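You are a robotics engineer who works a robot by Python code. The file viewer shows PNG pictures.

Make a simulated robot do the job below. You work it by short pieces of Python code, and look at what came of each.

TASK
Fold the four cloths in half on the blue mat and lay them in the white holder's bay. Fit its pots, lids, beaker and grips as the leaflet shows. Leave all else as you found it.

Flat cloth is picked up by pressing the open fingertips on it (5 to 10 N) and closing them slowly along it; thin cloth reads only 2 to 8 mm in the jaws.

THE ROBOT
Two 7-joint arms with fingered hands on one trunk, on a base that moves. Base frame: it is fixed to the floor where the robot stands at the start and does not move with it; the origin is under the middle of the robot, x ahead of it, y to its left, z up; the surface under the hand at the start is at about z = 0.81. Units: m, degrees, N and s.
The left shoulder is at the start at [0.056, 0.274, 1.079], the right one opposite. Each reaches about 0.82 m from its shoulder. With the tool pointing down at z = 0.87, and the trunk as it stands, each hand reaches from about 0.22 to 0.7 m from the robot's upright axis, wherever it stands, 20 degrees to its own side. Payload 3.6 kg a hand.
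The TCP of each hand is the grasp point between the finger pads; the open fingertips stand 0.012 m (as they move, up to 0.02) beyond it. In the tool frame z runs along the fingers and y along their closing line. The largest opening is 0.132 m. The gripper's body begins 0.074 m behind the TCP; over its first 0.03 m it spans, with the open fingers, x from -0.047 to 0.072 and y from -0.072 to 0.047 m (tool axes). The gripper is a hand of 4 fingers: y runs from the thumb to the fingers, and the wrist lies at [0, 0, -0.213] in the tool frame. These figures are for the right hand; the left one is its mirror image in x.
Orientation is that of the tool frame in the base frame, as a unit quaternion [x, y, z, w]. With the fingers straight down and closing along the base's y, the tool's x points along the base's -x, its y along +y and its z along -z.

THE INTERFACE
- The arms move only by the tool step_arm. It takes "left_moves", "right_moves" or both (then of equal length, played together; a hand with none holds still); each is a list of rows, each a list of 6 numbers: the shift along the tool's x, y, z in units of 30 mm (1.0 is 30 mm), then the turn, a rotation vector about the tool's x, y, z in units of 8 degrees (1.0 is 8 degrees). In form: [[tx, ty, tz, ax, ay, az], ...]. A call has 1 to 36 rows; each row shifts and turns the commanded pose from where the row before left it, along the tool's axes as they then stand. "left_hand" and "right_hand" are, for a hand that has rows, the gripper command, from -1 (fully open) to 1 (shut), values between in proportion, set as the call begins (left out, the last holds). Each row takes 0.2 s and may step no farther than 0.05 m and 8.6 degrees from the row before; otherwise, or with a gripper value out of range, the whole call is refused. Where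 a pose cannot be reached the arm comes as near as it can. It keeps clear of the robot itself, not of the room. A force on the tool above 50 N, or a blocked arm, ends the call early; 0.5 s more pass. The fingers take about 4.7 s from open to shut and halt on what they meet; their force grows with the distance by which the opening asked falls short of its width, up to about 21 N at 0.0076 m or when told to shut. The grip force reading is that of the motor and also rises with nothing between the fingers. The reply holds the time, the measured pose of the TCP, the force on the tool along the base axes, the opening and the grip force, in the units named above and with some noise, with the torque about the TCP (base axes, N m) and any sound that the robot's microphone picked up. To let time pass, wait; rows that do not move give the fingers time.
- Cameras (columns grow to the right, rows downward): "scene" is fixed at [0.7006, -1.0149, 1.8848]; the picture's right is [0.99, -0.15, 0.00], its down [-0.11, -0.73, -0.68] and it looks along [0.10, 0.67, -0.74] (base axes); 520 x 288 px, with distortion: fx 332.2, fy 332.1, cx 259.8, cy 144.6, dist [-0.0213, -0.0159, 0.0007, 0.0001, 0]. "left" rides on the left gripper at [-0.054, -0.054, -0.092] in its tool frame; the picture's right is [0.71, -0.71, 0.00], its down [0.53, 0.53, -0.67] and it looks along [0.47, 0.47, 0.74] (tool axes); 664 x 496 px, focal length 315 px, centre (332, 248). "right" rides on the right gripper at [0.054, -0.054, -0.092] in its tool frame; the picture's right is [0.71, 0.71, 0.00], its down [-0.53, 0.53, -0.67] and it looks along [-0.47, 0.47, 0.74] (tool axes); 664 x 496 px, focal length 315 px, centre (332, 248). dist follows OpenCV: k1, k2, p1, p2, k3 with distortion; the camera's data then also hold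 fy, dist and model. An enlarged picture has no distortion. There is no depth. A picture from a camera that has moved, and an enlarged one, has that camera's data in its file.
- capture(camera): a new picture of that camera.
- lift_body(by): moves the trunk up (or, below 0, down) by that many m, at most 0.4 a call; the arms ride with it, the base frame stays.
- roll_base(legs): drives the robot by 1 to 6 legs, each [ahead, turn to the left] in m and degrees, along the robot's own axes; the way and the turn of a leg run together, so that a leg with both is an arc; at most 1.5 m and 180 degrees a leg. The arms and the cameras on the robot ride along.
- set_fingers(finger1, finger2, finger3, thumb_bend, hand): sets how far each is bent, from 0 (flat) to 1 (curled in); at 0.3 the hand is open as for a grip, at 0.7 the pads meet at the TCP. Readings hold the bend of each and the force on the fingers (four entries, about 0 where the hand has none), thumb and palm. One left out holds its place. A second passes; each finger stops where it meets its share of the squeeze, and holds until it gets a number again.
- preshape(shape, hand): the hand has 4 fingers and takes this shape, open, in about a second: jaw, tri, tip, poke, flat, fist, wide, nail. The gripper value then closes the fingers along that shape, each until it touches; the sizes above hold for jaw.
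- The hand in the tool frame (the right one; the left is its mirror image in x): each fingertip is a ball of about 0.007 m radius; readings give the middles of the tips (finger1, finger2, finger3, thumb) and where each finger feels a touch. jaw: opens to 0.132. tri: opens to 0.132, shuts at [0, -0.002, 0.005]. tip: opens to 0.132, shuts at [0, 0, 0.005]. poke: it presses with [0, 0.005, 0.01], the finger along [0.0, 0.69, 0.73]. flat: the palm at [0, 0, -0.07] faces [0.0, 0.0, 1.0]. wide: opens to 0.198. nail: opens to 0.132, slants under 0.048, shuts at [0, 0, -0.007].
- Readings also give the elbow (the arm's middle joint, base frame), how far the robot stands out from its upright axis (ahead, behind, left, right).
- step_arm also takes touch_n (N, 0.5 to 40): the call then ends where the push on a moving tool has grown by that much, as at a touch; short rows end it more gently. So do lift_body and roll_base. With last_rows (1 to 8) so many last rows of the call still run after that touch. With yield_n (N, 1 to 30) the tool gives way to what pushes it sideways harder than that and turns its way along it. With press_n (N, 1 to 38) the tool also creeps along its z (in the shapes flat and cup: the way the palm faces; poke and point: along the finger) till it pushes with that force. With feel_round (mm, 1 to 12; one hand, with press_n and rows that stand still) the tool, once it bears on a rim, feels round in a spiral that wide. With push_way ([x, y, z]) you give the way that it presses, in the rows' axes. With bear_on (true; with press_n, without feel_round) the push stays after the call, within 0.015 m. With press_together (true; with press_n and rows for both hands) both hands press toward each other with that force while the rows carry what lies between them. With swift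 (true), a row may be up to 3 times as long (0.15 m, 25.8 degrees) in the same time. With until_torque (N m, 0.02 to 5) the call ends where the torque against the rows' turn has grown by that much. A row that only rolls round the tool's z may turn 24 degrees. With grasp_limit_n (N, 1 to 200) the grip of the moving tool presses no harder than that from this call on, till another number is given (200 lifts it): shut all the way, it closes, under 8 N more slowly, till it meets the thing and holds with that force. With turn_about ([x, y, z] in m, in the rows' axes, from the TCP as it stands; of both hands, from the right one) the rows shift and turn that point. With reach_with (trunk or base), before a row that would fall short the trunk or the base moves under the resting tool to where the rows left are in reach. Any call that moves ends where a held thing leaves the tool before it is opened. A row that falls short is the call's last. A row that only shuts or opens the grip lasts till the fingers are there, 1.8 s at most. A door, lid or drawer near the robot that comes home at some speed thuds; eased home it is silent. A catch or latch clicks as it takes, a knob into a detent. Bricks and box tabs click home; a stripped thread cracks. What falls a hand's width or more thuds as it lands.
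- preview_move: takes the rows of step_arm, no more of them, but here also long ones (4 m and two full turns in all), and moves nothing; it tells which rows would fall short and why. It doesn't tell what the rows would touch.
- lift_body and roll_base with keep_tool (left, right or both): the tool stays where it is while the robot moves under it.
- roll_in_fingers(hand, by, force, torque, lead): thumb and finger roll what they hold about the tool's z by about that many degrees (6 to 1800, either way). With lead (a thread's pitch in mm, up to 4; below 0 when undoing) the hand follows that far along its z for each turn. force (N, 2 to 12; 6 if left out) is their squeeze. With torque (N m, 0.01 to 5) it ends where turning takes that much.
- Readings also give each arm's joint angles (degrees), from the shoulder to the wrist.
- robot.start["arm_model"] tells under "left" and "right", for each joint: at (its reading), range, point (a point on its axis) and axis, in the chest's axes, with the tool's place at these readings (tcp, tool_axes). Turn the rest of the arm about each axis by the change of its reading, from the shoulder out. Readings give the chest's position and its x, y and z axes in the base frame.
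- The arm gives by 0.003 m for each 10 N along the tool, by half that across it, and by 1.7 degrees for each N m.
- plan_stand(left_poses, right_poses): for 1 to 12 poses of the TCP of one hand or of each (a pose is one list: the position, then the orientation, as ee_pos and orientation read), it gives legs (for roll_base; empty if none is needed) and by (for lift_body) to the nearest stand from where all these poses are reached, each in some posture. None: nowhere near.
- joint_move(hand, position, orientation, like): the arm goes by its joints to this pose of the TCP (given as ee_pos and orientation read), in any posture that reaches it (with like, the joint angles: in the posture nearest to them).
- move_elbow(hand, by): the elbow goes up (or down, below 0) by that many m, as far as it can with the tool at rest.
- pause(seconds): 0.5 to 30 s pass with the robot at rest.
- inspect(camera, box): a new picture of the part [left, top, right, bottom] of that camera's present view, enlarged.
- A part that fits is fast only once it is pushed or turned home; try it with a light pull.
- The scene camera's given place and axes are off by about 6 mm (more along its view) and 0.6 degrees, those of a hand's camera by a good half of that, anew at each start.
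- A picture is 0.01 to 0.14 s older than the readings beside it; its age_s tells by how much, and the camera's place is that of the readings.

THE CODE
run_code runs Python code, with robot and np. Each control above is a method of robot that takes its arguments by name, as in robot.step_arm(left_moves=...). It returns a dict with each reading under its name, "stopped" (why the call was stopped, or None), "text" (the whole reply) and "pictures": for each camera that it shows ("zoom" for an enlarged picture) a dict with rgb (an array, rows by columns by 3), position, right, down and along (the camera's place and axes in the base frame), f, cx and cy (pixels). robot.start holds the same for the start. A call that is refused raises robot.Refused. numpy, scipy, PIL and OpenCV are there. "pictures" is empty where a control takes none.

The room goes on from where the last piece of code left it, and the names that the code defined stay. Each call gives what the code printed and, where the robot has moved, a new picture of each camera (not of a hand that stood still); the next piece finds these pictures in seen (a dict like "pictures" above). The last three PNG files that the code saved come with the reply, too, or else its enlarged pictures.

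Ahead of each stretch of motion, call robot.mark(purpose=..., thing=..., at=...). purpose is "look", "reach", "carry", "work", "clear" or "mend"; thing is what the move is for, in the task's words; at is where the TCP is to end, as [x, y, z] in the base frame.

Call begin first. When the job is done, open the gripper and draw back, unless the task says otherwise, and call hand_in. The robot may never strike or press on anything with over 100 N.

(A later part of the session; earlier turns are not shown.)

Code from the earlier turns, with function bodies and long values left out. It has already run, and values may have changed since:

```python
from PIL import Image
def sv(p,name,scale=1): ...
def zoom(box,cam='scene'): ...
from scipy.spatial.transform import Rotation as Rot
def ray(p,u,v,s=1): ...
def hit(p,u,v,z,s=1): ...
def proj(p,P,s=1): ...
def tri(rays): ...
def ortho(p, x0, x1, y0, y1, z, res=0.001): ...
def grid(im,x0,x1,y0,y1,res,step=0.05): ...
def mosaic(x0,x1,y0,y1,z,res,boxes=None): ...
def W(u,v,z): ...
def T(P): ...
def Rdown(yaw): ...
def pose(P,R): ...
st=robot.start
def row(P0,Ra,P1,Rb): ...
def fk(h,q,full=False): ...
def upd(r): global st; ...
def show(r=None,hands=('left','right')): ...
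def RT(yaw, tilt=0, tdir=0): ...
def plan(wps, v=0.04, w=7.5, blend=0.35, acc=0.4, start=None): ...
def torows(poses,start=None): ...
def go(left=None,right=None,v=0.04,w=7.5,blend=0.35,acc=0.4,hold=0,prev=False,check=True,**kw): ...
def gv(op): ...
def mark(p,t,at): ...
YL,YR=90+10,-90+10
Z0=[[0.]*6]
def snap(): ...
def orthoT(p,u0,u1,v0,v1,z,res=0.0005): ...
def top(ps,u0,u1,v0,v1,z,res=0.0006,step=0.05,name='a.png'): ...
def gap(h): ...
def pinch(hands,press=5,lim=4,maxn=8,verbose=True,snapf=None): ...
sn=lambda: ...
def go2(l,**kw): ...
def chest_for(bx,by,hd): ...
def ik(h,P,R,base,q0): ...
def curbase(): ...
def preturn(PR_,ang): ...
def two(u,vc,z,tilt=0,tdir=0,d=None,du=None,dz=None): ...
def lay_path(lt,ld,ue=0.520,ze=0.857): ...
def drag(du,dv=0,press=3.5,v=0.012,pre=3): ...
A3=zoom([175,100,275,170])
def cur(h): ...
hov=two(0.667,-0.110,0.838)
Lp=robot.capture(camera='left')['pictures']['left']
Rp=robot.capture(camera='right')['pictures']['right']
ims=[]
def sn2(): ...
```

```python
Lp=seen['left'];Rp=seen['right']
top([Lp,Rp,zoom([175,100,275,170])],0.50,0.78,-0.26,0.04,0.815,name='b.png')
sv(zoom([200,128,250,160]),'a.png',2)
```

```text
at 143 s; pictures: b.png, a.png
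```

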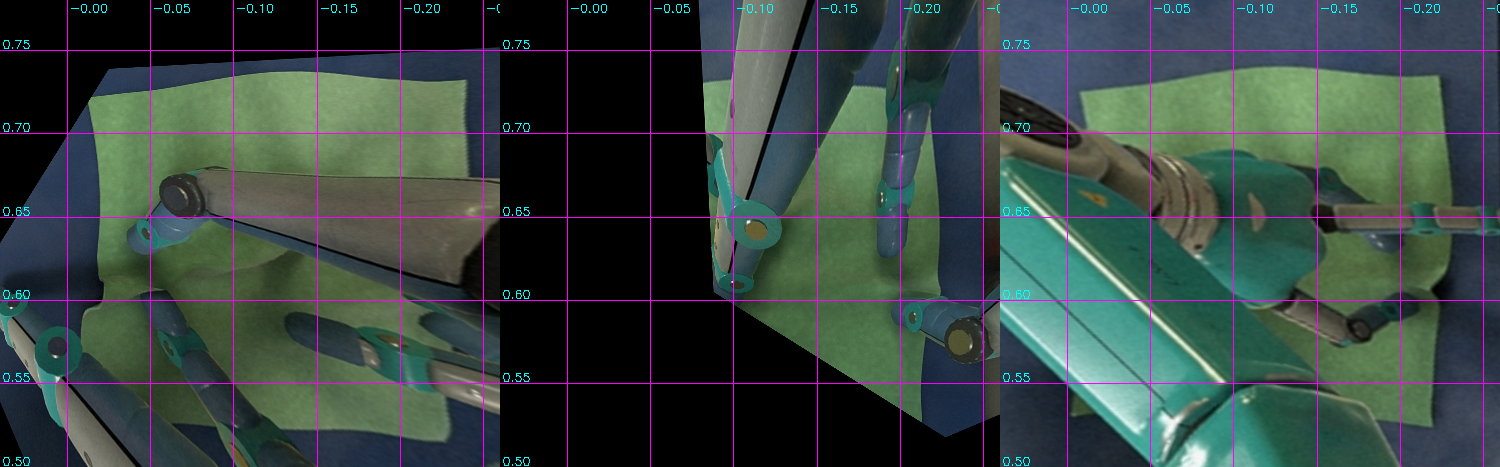

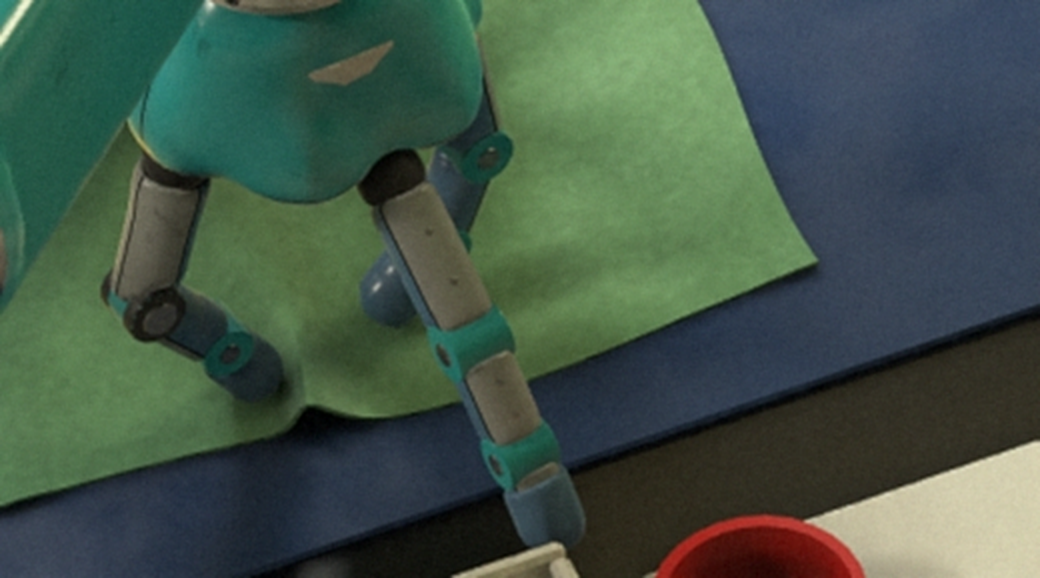

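```python
ims=[]
sn=lambda: ims.append(zoom([170,130,430,325],'left')['rgb'])
pinch(['left'],lim=5.5,maxn=3,snapf=sn)
Image.fromarray(np.hstack(ims).astype(np.uint8)).save('a.png')
```

```text
144.1  [('left', 0.0233, 5.4, 2.6, 0.8241, [0.0163, 0.0017], [-0.007, 0.0027])]
145.0  [('left', 0.0175, 5.8, 3.3, 0.8239, [0.0137, 0.0017], [-0.0038, 0.0022])]
145.7  [('left', 0.0151, 5.4, 4.2, 0.8244, [0.0126, 0.0023], [-0.0025, 0.0026])]
at 146 s; pictures: scene, right, left, a.png
```

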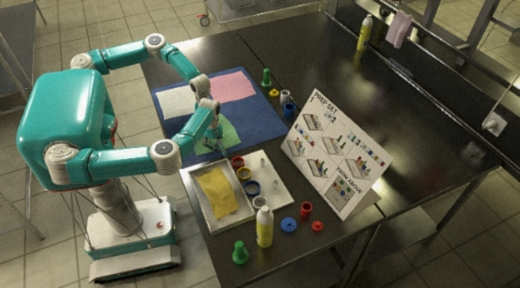

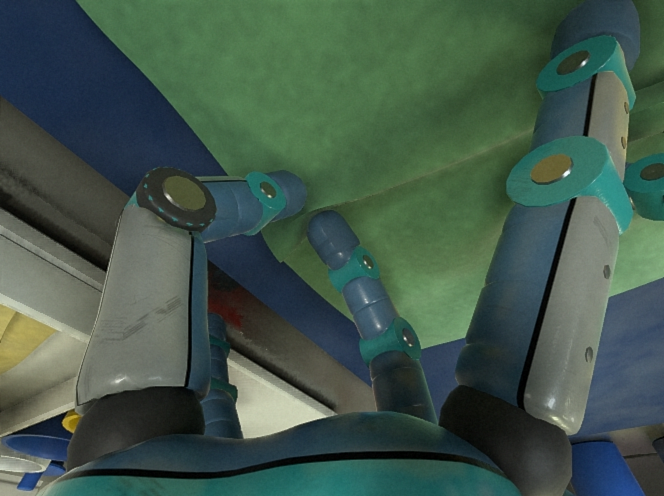

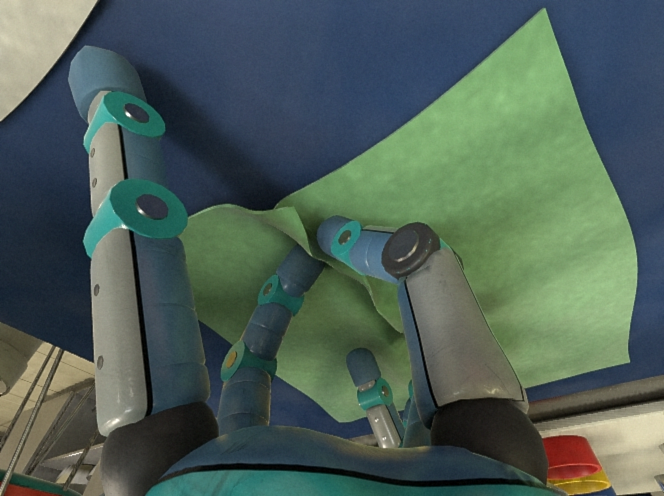

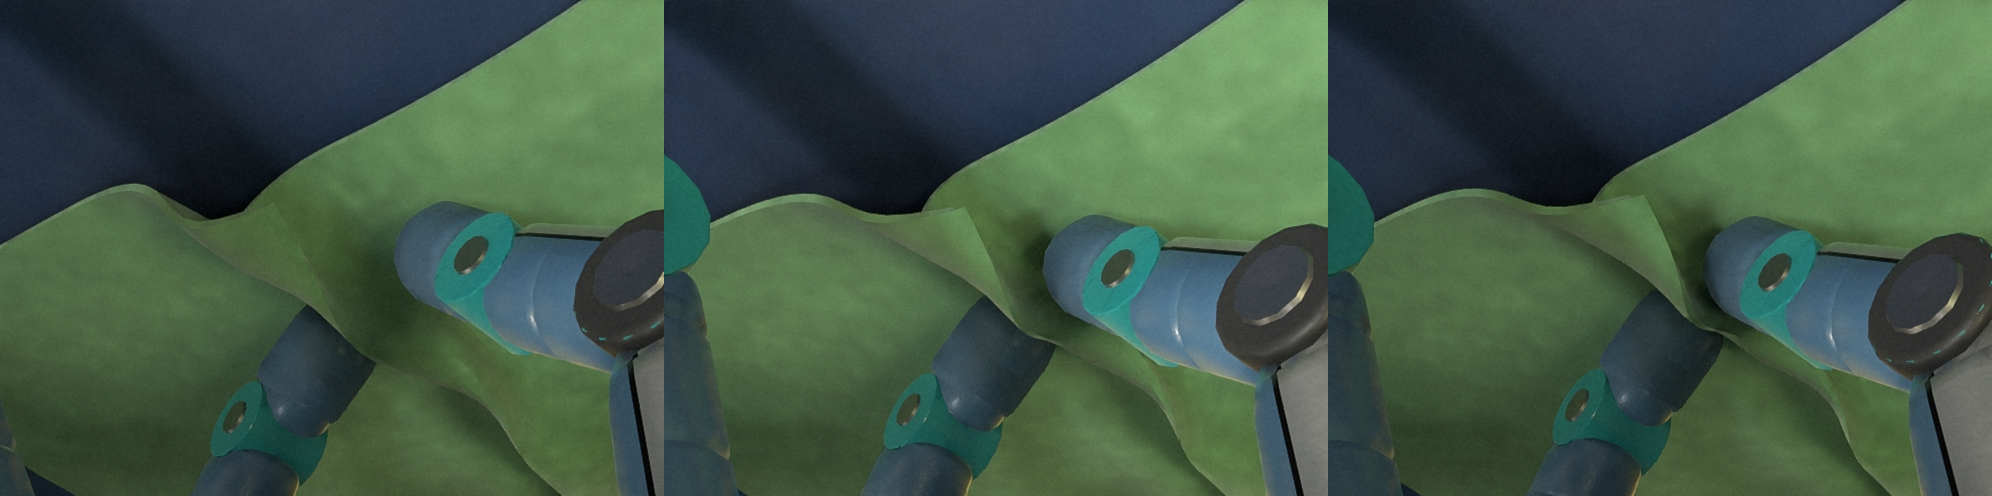

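```python
show(); print(st['right_fingertips'],gap('right'))
Lp=seen['left'];Rp=seen['right']
top([Lp,Rp,zoom([175,100,275,170])],0.50,0.78,-0.26,0.04,0.815,name='b.png')
sv(zoom([200,128,250,160]),'a.png',2)
sv(zoom([220,140,420,290],'right'),'c.png',1.5)
```

```text
t 145.7 stopped None base [0.1047, 0.0004, 5.1] chest [0.1219, -0.0025, 1.0567]
  left T [ 0.6303 -0.0403  0.8244] z [-0.001  0.001 -1.   ] y [-0.975 -0.224  0.001] F [2.7 0.7 4.2] op 0.0128 gf 5.4 q [95.0, 33.3, -87.6, 78.1, -81.8, 77.6, 86.0]
  right T [ 0.6211 -0.1938  0.8218] z [-0.003  0.003 -1.   ] y [ 0.975  0.222 -0.002] F [-1.6 -0.6  3. ] op 0.0143 gf 3.8 q [87.9, 26.3, -74.1, 68.5, 87.7, -86.8, 36.0]
[[0.0853, -0.0008, -0.0015], [0.0009, -0.0023, 0.002], [-0.0825, -0.0003, 0.0008], [0.0007, -0.0205, 0.0038]] 0.018289887916551048
at 146 s; pictures: b.png, a.png, c.png
```

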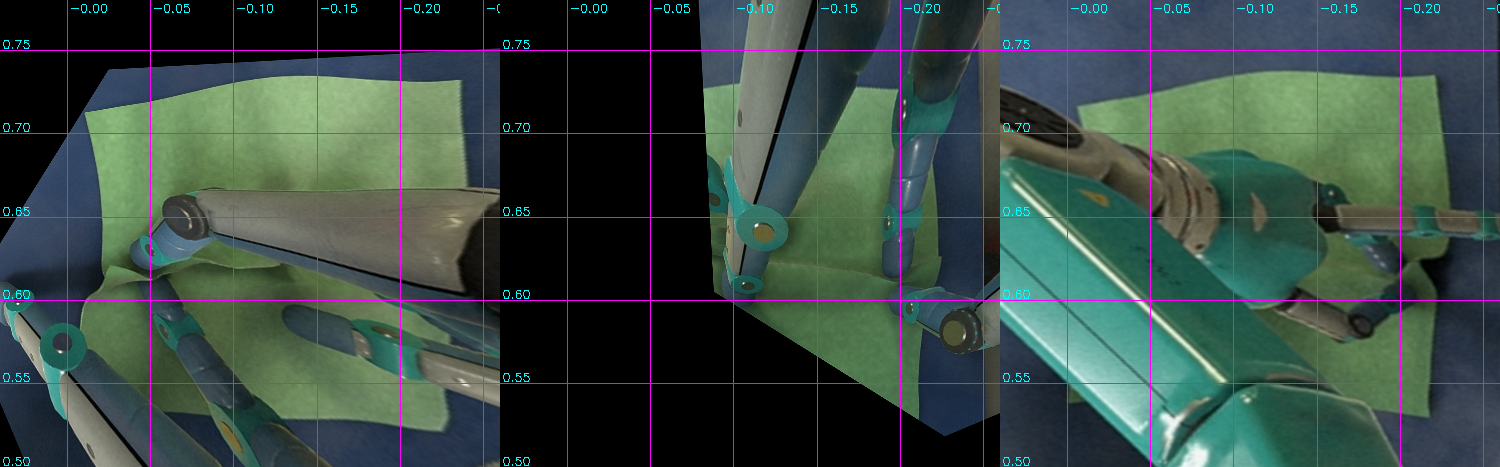

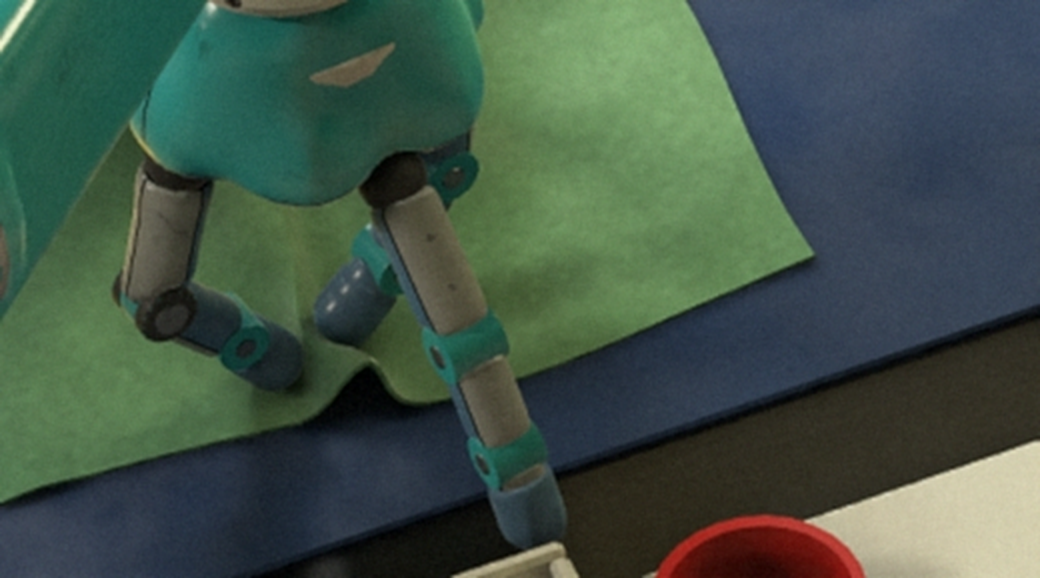

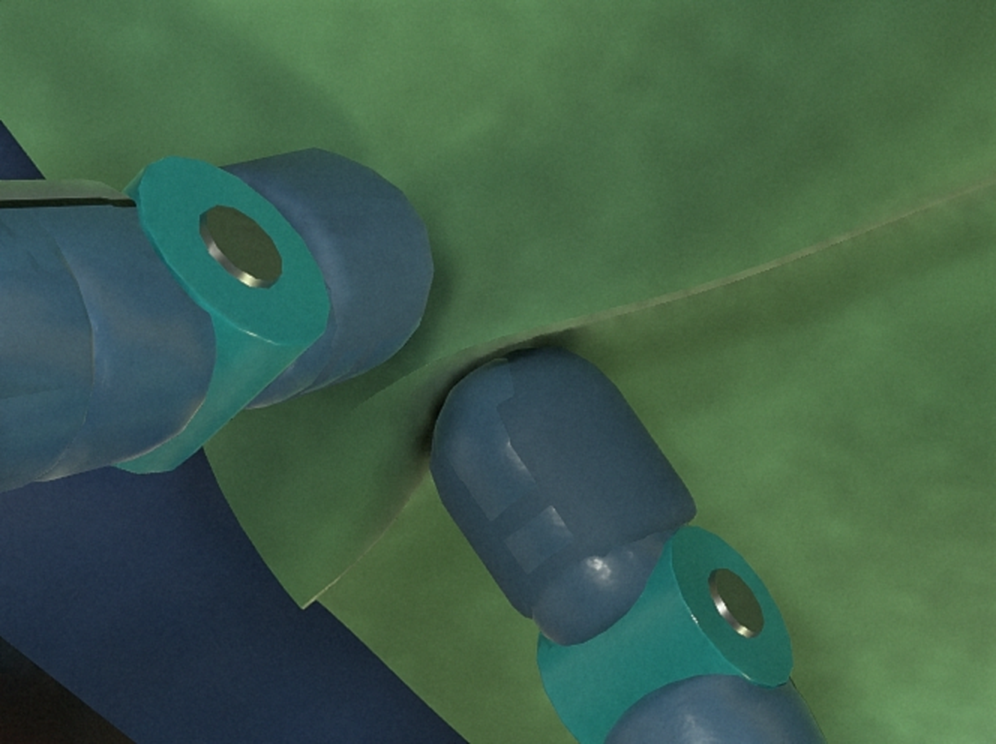

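```python
def cur(h): return np.array(st[h+'_ee_pos']),Rot.from_quat(st[h+'_orientation'])
mark('mend','green cloth',W(0.66,-0.188,0.825))
Rp_=RT(-90+21,6,21)
r=go(right=[(W(0.621,-0.193,0.829),RT(YR+5))],left=[(W(0.630,-0.040,0.830),RT(YL+3))],v=0.01,check=False)
r=go(right=[(W(0.624,-0.188,0.832),Rp_)],v=0.01,check=False,right_hand=gv(0.036),hold=3); show(); print(r['right_fingertips'])
r=go(right=[(W(0.624,-0.188,0.820),Rp_)],v=0.003,acc=1,check=False,touch_n=2.5); show(hands=['right'])
sv(zoom([200,128,250,160]),'a.png',2)
```

```text
t 148.3 stopped None base [0.1047, 0.0004, 5.1] chest [0.1223, -0.0021, 1.0564]
  left T [ 0.6295 -0.0401  0.828 ] z [-0.004  0.002 -1.   ] y [-0.975 -0.224  0.004] F [ 0.3 -0.2  0. ] op 0.0124 gf 5.6 q [95.3, 33.5, -87.4, 78.3, -81.5, 78.0, 86.1]
  right T [ 0.6239 -0.1882  0.8317] z [ 0.098  0.04  -0.994] y [0.928 0.356 0.106] F [ 0.1 -0.2  0. ] op 0.0359 gf 0.0 q [87.4, 29.5, -73.1, 75.9, 84.3, -82.7, 32.3]
[[0.0956, 0.0003, -0.009], [0.0003, 0.0253, 0.0049], [-0.0957, -0.0001, -0.0099], [-0.0001, -0.0241, 0.005]]
STOPPED stopped in row 4 (right hand): the force on the tool changed by as much as was asked; the commanded pose now lies on the row's line, as far along as the tool got
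t 149.7 stopped stopped in row 4 (right hand): the force on the tool changed by as much as was asked; the commanded pose now lies on the row's line, as far along as the tool got base [0.1047, 0.0004, 5.1] chest [0.1222, -0.0021, 1.0564]
  right T [ 0.6245 -0.1876  0.826 ] z [ 0.098  0.04  -0.994] y [0.928 0.356 0.106] F [0.  0.1 0.5] op 0.0361 gf 0.1 q [86.9, 29.1, -73.3, 75.4, 83.8, -82.3, 32.1]
at 150 s; pictures: scene, right, left, a.png
```

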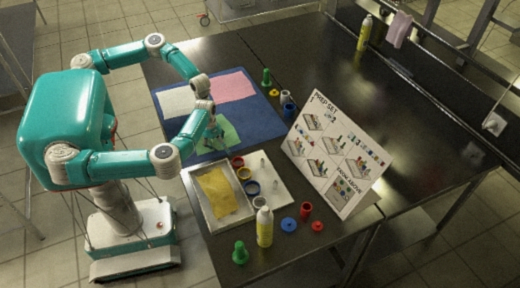

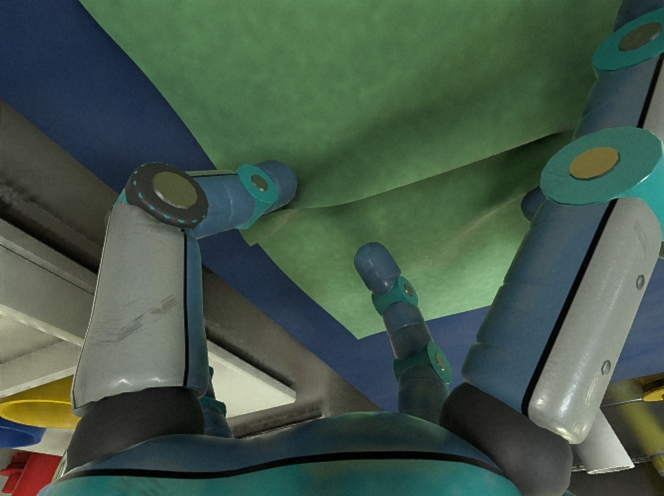

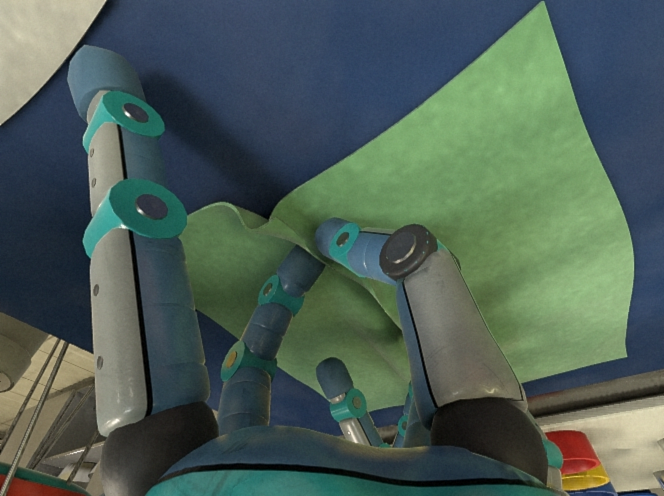

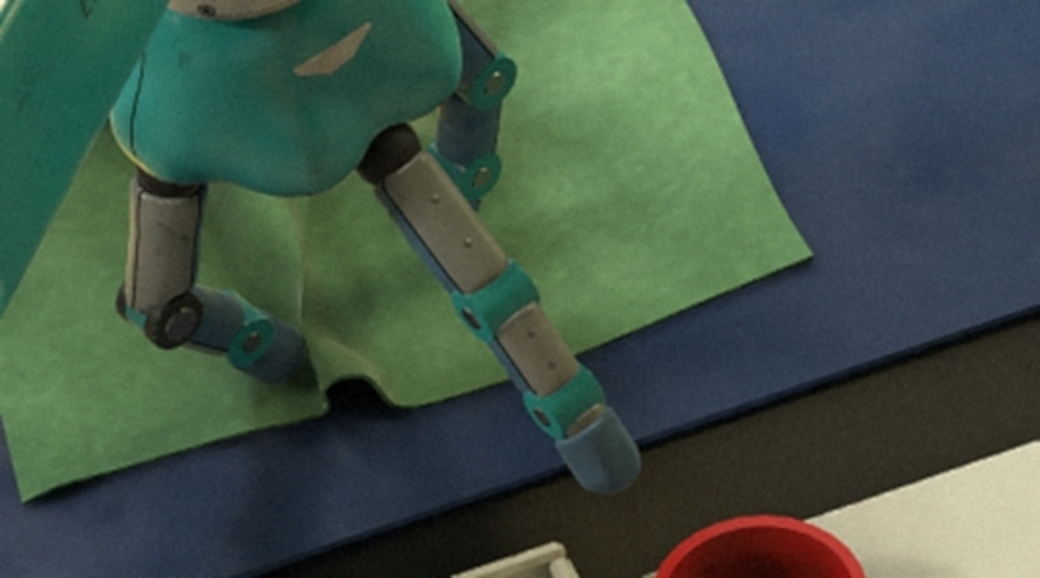

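```python
PR,_=cur('right'); PL,RL=cur('left')
r=go(right=[(PR+W(0.001,0,-0.0013),Rp_),(PR+W(0.018,0,-0.0013),Rp_),(PR+W(0.034,0,-0.0013),Rp_)],left=[(PL+W(0,0,0.001),RL),(PL+W(0.006,0,0.003),RL),(PL+W(0.014,0,0.005),RL)],v=0.004,acc=1,blend=0.2,check=False); show()
Lp=robot.capture(camera='left')['pictures']['left'];Rp=robot.capture(camera='right')['pictures']['right']
top([Lp,Rp,zoom([175,100,275,170])],0.50,0.78,-0.26,0.04,0.815,name='b.png')
sv(zoom([200,128,250,160]),'a.png',2)
```

```text
t 152.0 stopped None base [0.1047, 0.0004, 5.1] chest [0.1223, -0.0019, 1.0564]
  left T [ 0.6433 -0.0395  0.834 ] z [-0.004  0.002 -1.   ] y [-0.975 -0.224  0.004] F [-0.1  0.  -0.2] op 0.0124 gf 5.7 q [95.6, 32.6, -87.0, 74.3, -80.8, 79.0, 83.0]
  right T [ 0.6583 -0.1881  0.8247] z [ 0.092  0.03  -0.995] y [0.929 0.357 0.097] F [-0.1 -0.2  0.2] op 0.0365 gf 0.0 q [88.3, 23.6, -72.9, 62.0, 84.3, -82.5, 24.2]
at 152 s; pictures: scene, right, left, b.png, a.png
```

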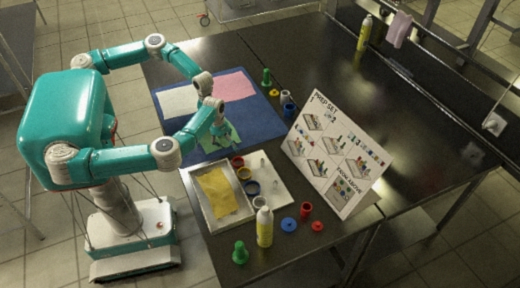

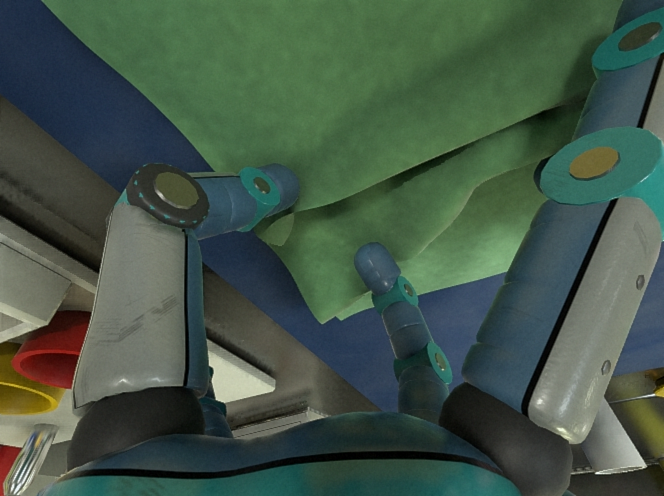

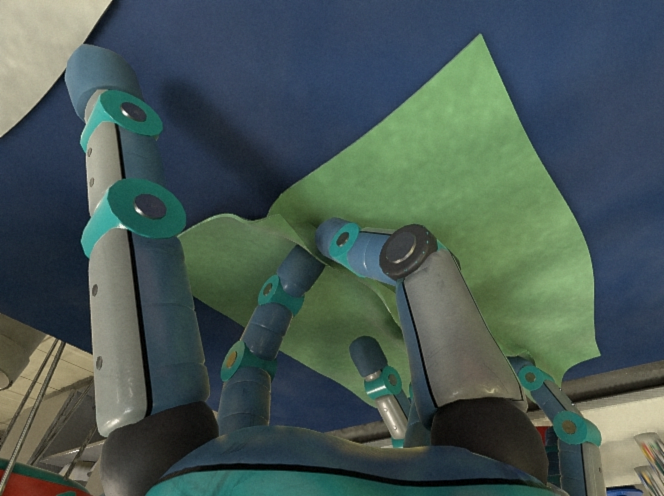

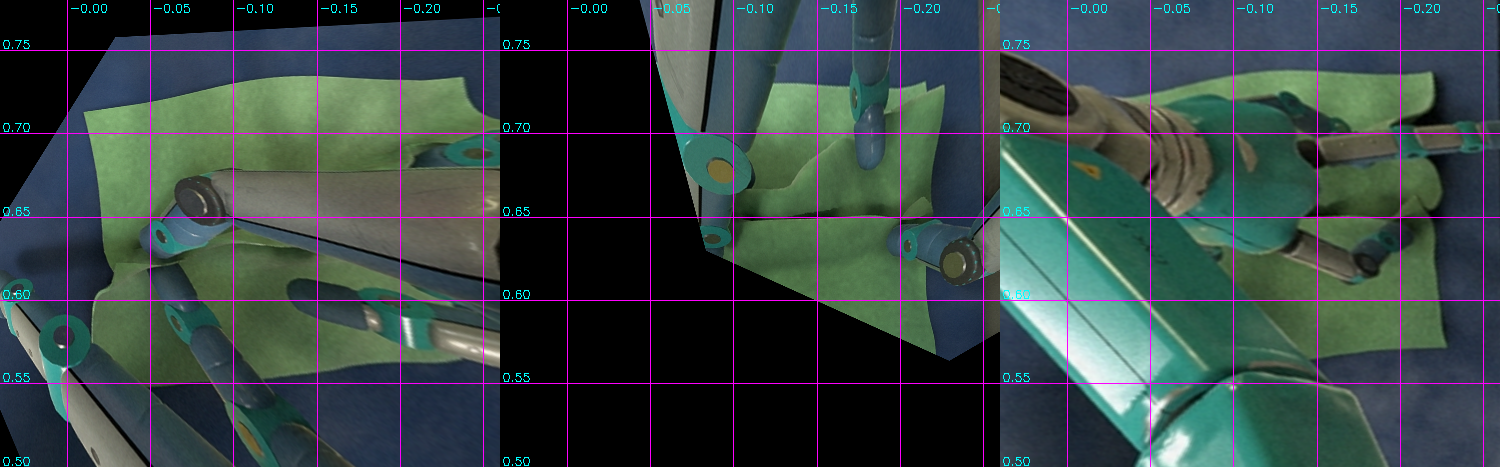

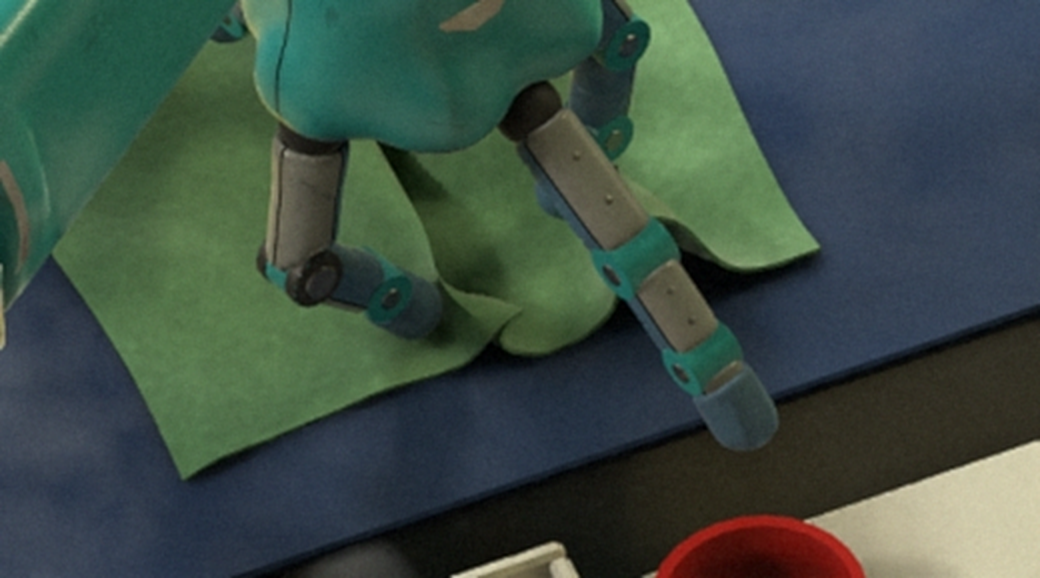

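```python
PR,_=cur('right')
r=go(right=[(PR+W(-0.001,0,-0.0008),Rp_),(PR+W(-0.025,-0.001,-0.0008),Rp_),(PR+W(-0.046,-0.002,-0.0008),Rp_)],v=0.006,acc=1,blend=0.2,check=False); show()
Lp=robot.capture(camera='left')['pictures']['left'];Rp=robot.capture(camera='right')['pictures']['right']
top([Lp,Rp,zoom([175,100,275,170])],0.50,0.78,-0.26,0.04,0.815,name='b.png')
sv(zoom([200,128,250,160]),'a.png',2)
```

```text
t 154.1 stopped None base [0.1047, 0.0004, 5.1] chest [0.1223, -0.0019, 1.0564]
  left T [ 0.6431 -0.0395  0.834 ] z [-0.004  0.002 -1.   ] y [-0.975 -0.224  0.004] F [ 0.2 -0.1 -0.1] op 0.0124 gf 5.6 q [95.6, 32.6, -87.0, 74.4, -80.8, 79.0, 83.0]
  right T [ 0.6139 -0.19    0.8262] z [ 0.107  0.035 -0.994] y [0.928 0.356 0.113] F [3.7 0.2 4.8] op 0.0349 gf 0.0 q [85.8, 30.9, -72.5, 79.9, 82.4, -82.9, 34.6]
at 154 s; pictures: scene, right, b.png, a.png
```

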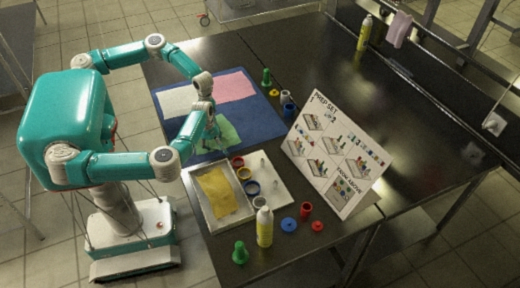

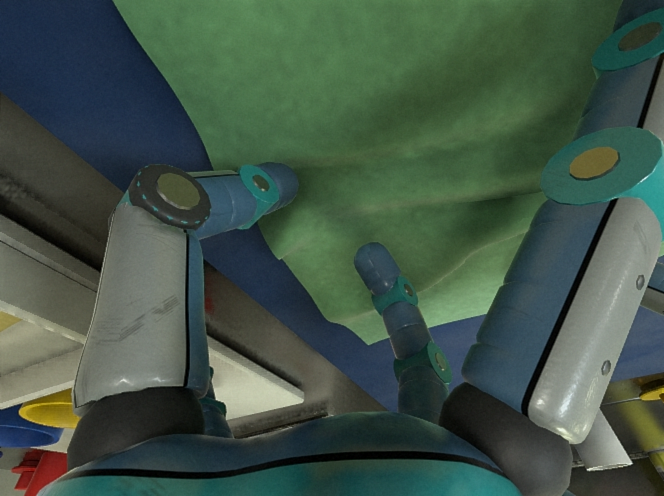

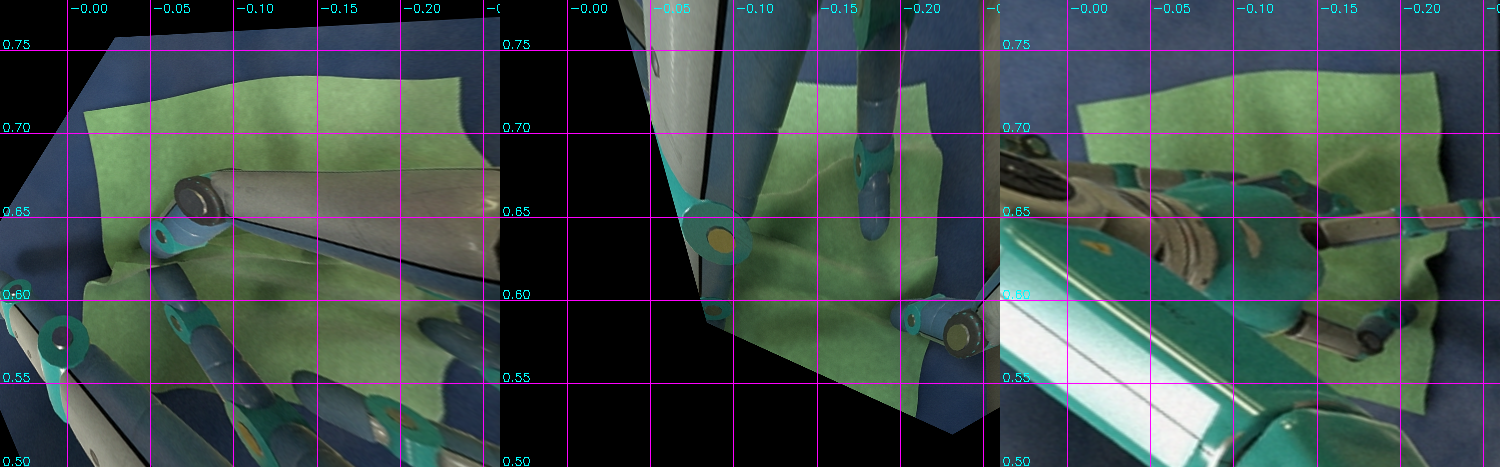

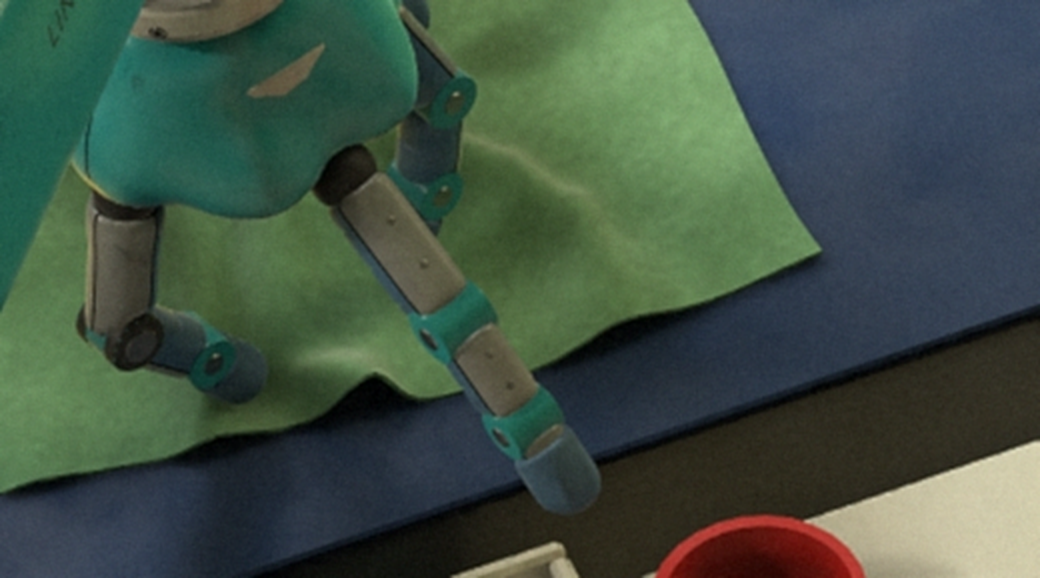

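```python
Rb=RT(-90+15,4,195)
r=go(right=[(W(0.615,-0.190,0.838),Rp_),(W(0.632,-0.192,0.838),Rb),(W(0.632,-0.192,0.8275),Rb)],v=0.01,check=False,blend=0.25)
rows=torows(plan({'right':[(cur('right')[0]+W(-0.016,-0.002,0),Rb)]},0.003,7.5,0,1))
r=upd(robot.step_arm(right_moves=Z0*4+rows['right_moves'],press_n=3)); show()
Lp=robot.capture(camera='left')['pictures']['left'];Rp=robot.capture(camera='right')['pictures']['right']
top([Lp,Rp,zoom([175,100,275,170])],0.50,0.78,-0.26,0.04,0.815,name='b.png')
sv(zoom([200,128,250,160]),'a.png',2)
```

```text
t 158.1 stopped None base [0.1047, 0.0004, 5.1] chest [0.1222, -0.002, 1.0564]
  left T [ 0.6431 -0.0395  0.834 ] z [-0.003  0.003 -1.   ] y [-0.975 -0.224  0.002] F [-0.2  0.1 -0.1] op 0.0124 gf 5.0 q [95.6, 32.6, -87.0, 74.4, -80.8, 79.0, 83.0]
  right T [ 0.6142 -0.1939  0.8248] z [-0.062 -0.02  -0.998] y [ 0.964  0.259 -0.065] F [1.6 0.7 2.4] op 0.0349 gf 0.1 q [87.6, 24.7, -72.3, 66.1, 88.1, -91.3, 33.0]
at 158 s; pictures: scene, right, b.png, a.png
```

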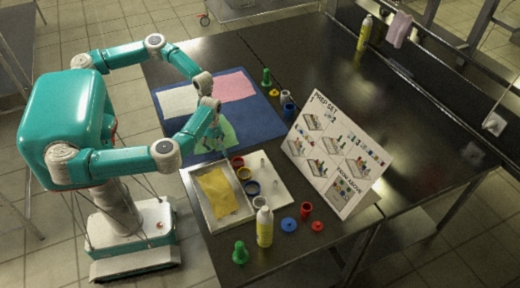

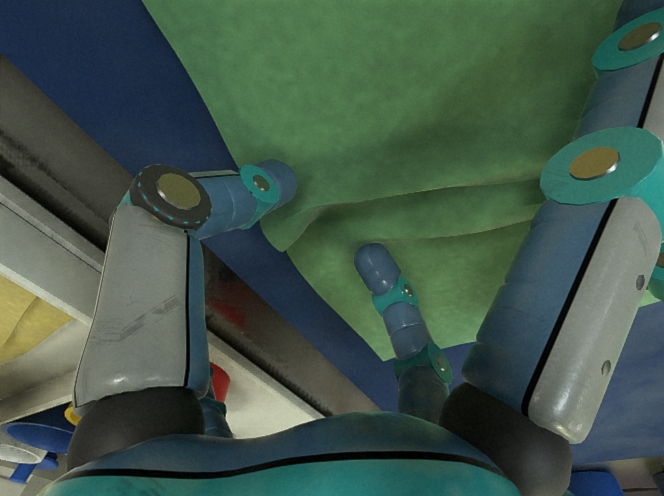

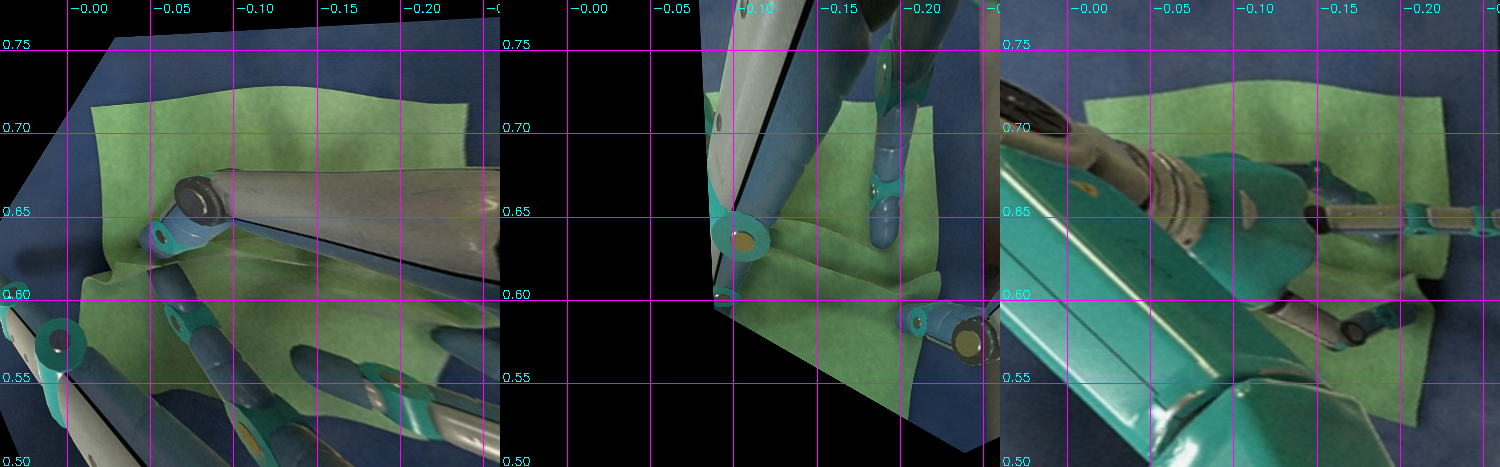

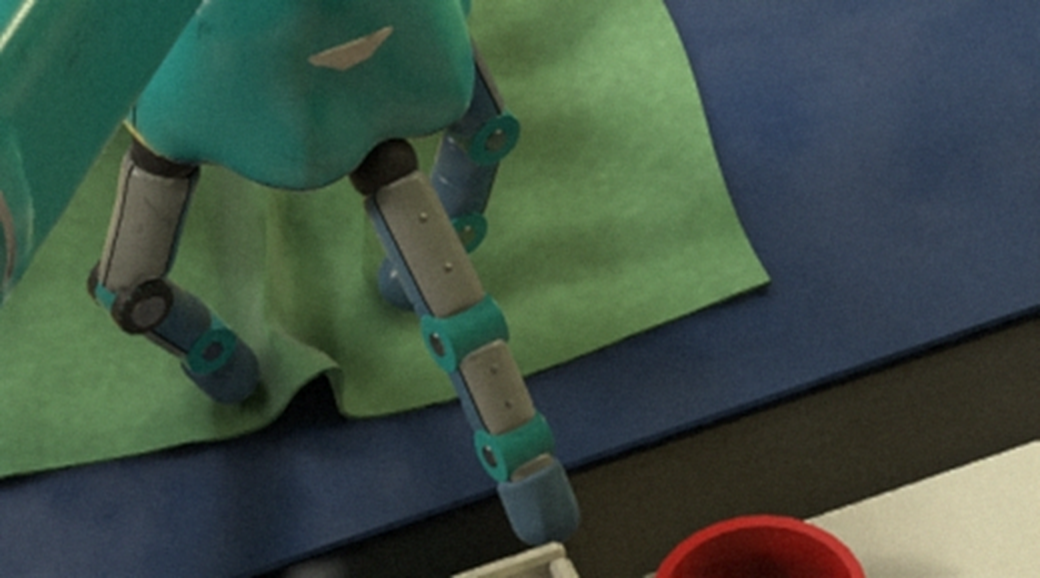

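```python
ims=[]
sn=lambda: ims.append(zoom([205,135,240,158])['rgb'])
pinch(['right'],press=3,lim=5.5,maxn=4,snapf=sn)
Image.fromarray(np.hstack(ims).astype(np.uint8)).save('a.png')
Lp=robot.capture(camera='left')['pictures']['left'];Rp=robot.capture(camera='right')['pictures']['right']
top([Lp,Rp,zoom([175,100,275,170])],0.50,0.78,-0.26,0.04,0.815,name='b.png')
```

```text
160.4  [('right', 0.0134, 5.7, 1.6, 0.8234, [0.0138, 0.0037], [0.0004, 0.0037])]
at 160 s; pictures: scene, right, a.png, b.png
```

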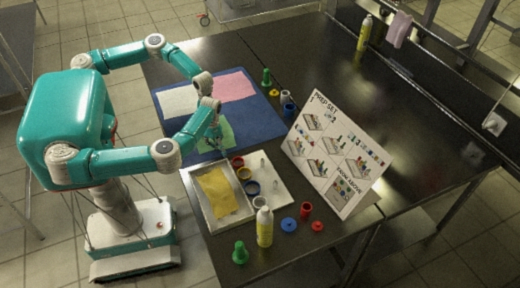

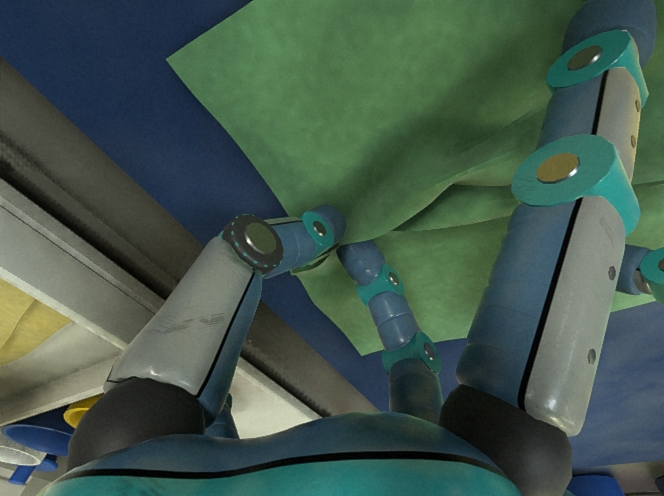

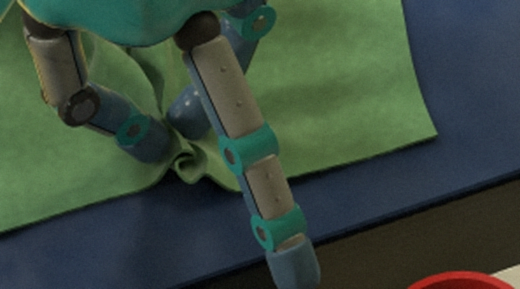

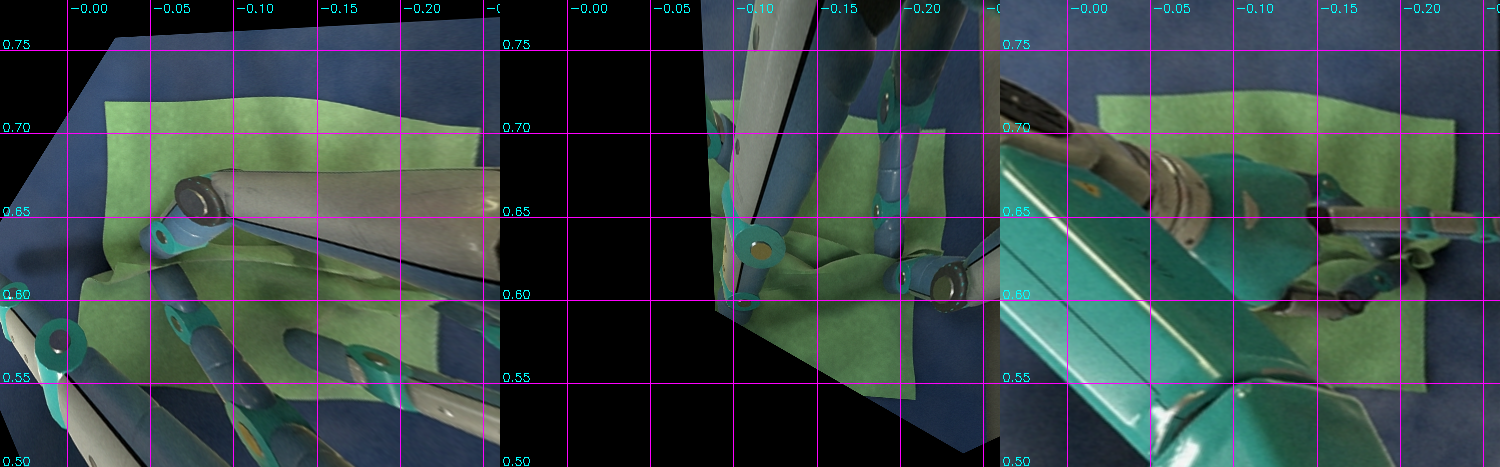

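```python
sv(zoom([240,160,420,295],'right'),'a.png',1.5)
mark('work','green cloth',W(0.63,-0.04,0.86))
G=dict(d=0.154,du=-0.016,dz=-0.003,yl=YL+3,yr=YR+4)
r=go2([two(0.634,-0.117,0.855)],v=0.006,check=False); show(); print(gap('left'),gap('right'))
sv(zoom([200,120,250,160]),'b.png',2)
```

```text
t 162.2 stopped None base [0.1047, 0.0004, 5.1] chest [0.1223, -0.002, 1.0564]
  left T [ 0.6345 -0.0399  0.8544] z [-0.001  0.001 -1.   ] y [-0.975 -0.224  0.001] F [-0.1  0.1  0. ] op 0.0124 gf 5.7 q [97.3, 34.1, -86.1, 77.2, -79.7, 80.5, 84.8]
  right T [ 0.6186 -0.1943  0.8515] z [-0.001  0.001 -1.   ] y [ 0.97   0.242 -0.001] F [ 0.1  0.1 -0.1] op 0.0053 gf 5.2 q [88.9, 27.4, -70.4, 70.3, 87.5, -90.8, 35.7]
0.014620875486782588 0.013430189872075525
at 162 s; pictures: scene, right, left, a.png, b.png
```

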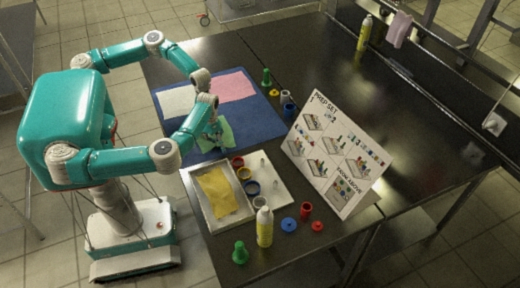

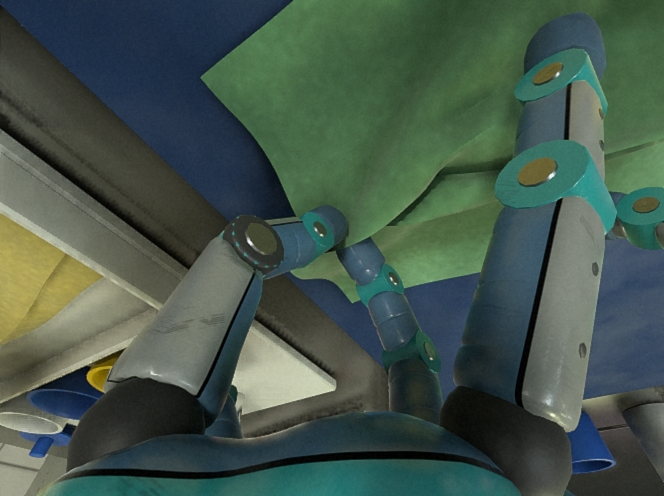

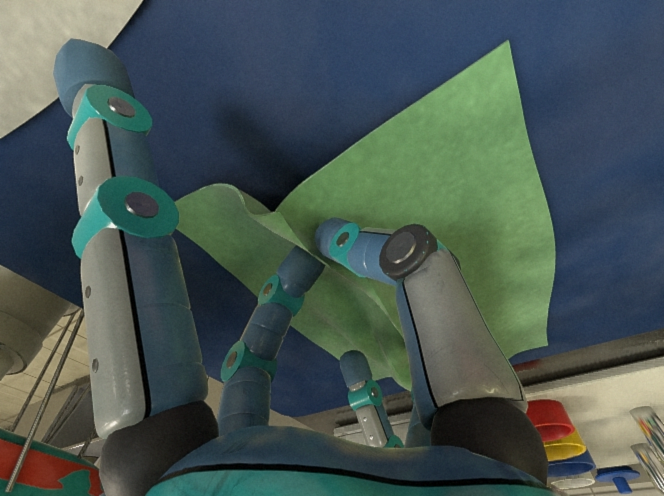

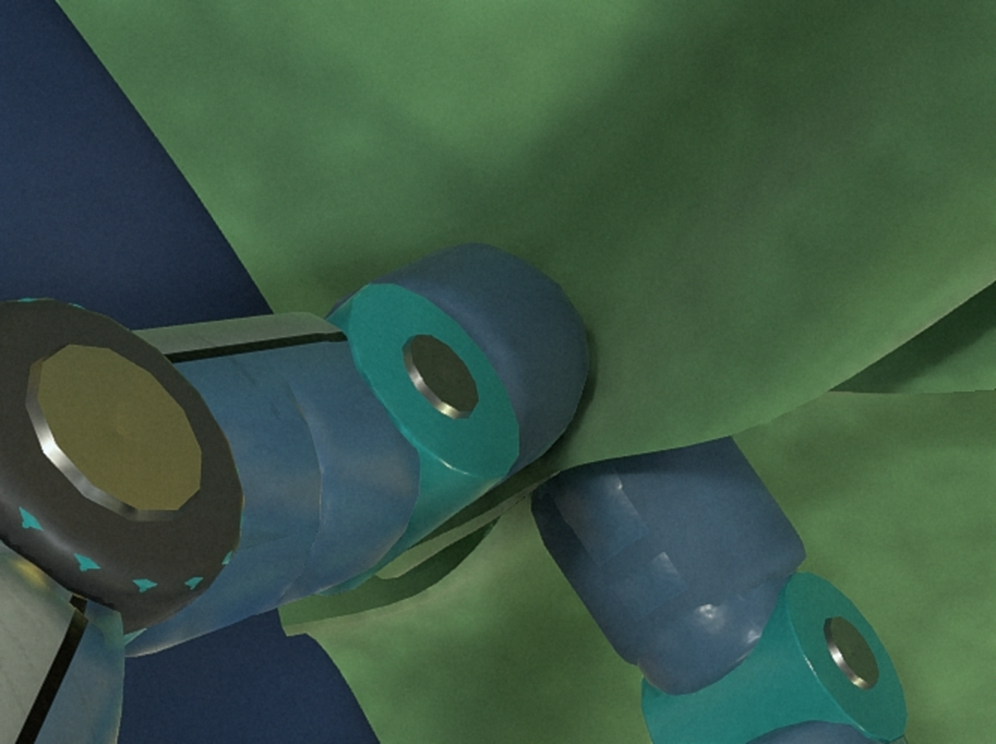

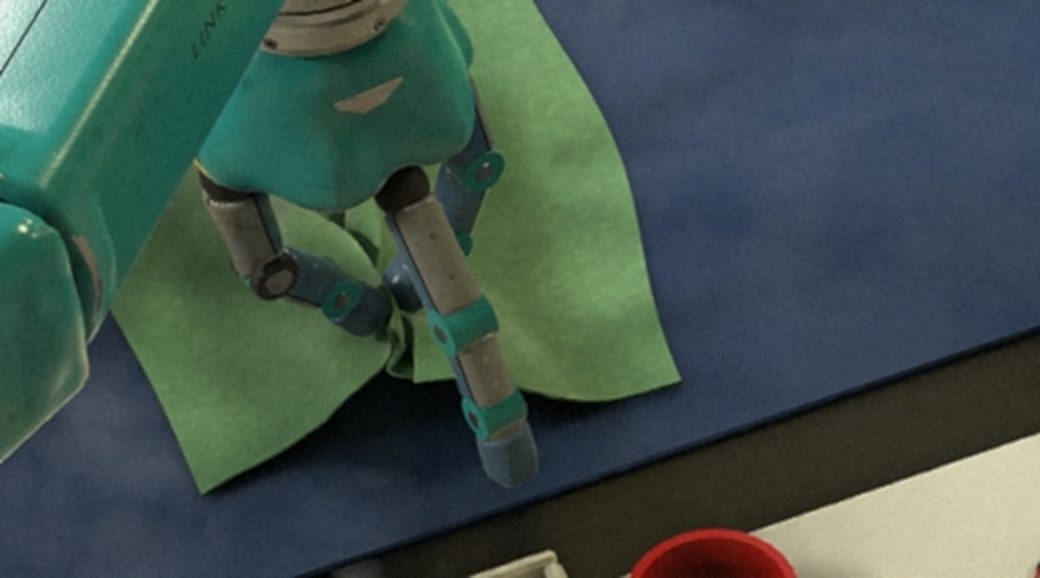

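```python
G=dict(d=0.157,du=-0.011,dz=-0.003,yl=YL+3,yr=YR+4)
r=go2([two(0.63,-0.117,0.932)],v=0.012,check=False,hold=2); show(); print(gap('left'),gap('right'))
sv(zoom([195,112,250,160]),'b.png',2)
```

```text
t 164.8 stopped None base [0.1047, 0.0004, 5.1] chest [0.1223, -0.002, 1.0564]
  left T [ 0.6299 -0.0386  0.932 ] z [ 0.004  0.001 -1.   ] y [-0.974 -0.225 -0.004] F [-0.1  0.4  0.1] op 0.0124 gf 5.3 q [103.7, 36.9, -82.5, 77.8, -75.1, 87.3, 84.8]
  right T [ 0.6185 -0.1956  0.9293] z [ 0.  0. -1.] y [0.97  0.242 0.   ] F [0.2 0.3 0. ] op 0.0053 gf 5.5 q [95.2, 28.8, -66.2, 68.9, 91.3, -98.2, 35.2]
0.014620875486782588 0.013430189872075525
at 165 s; pictures: scene, right, left, b.png
```

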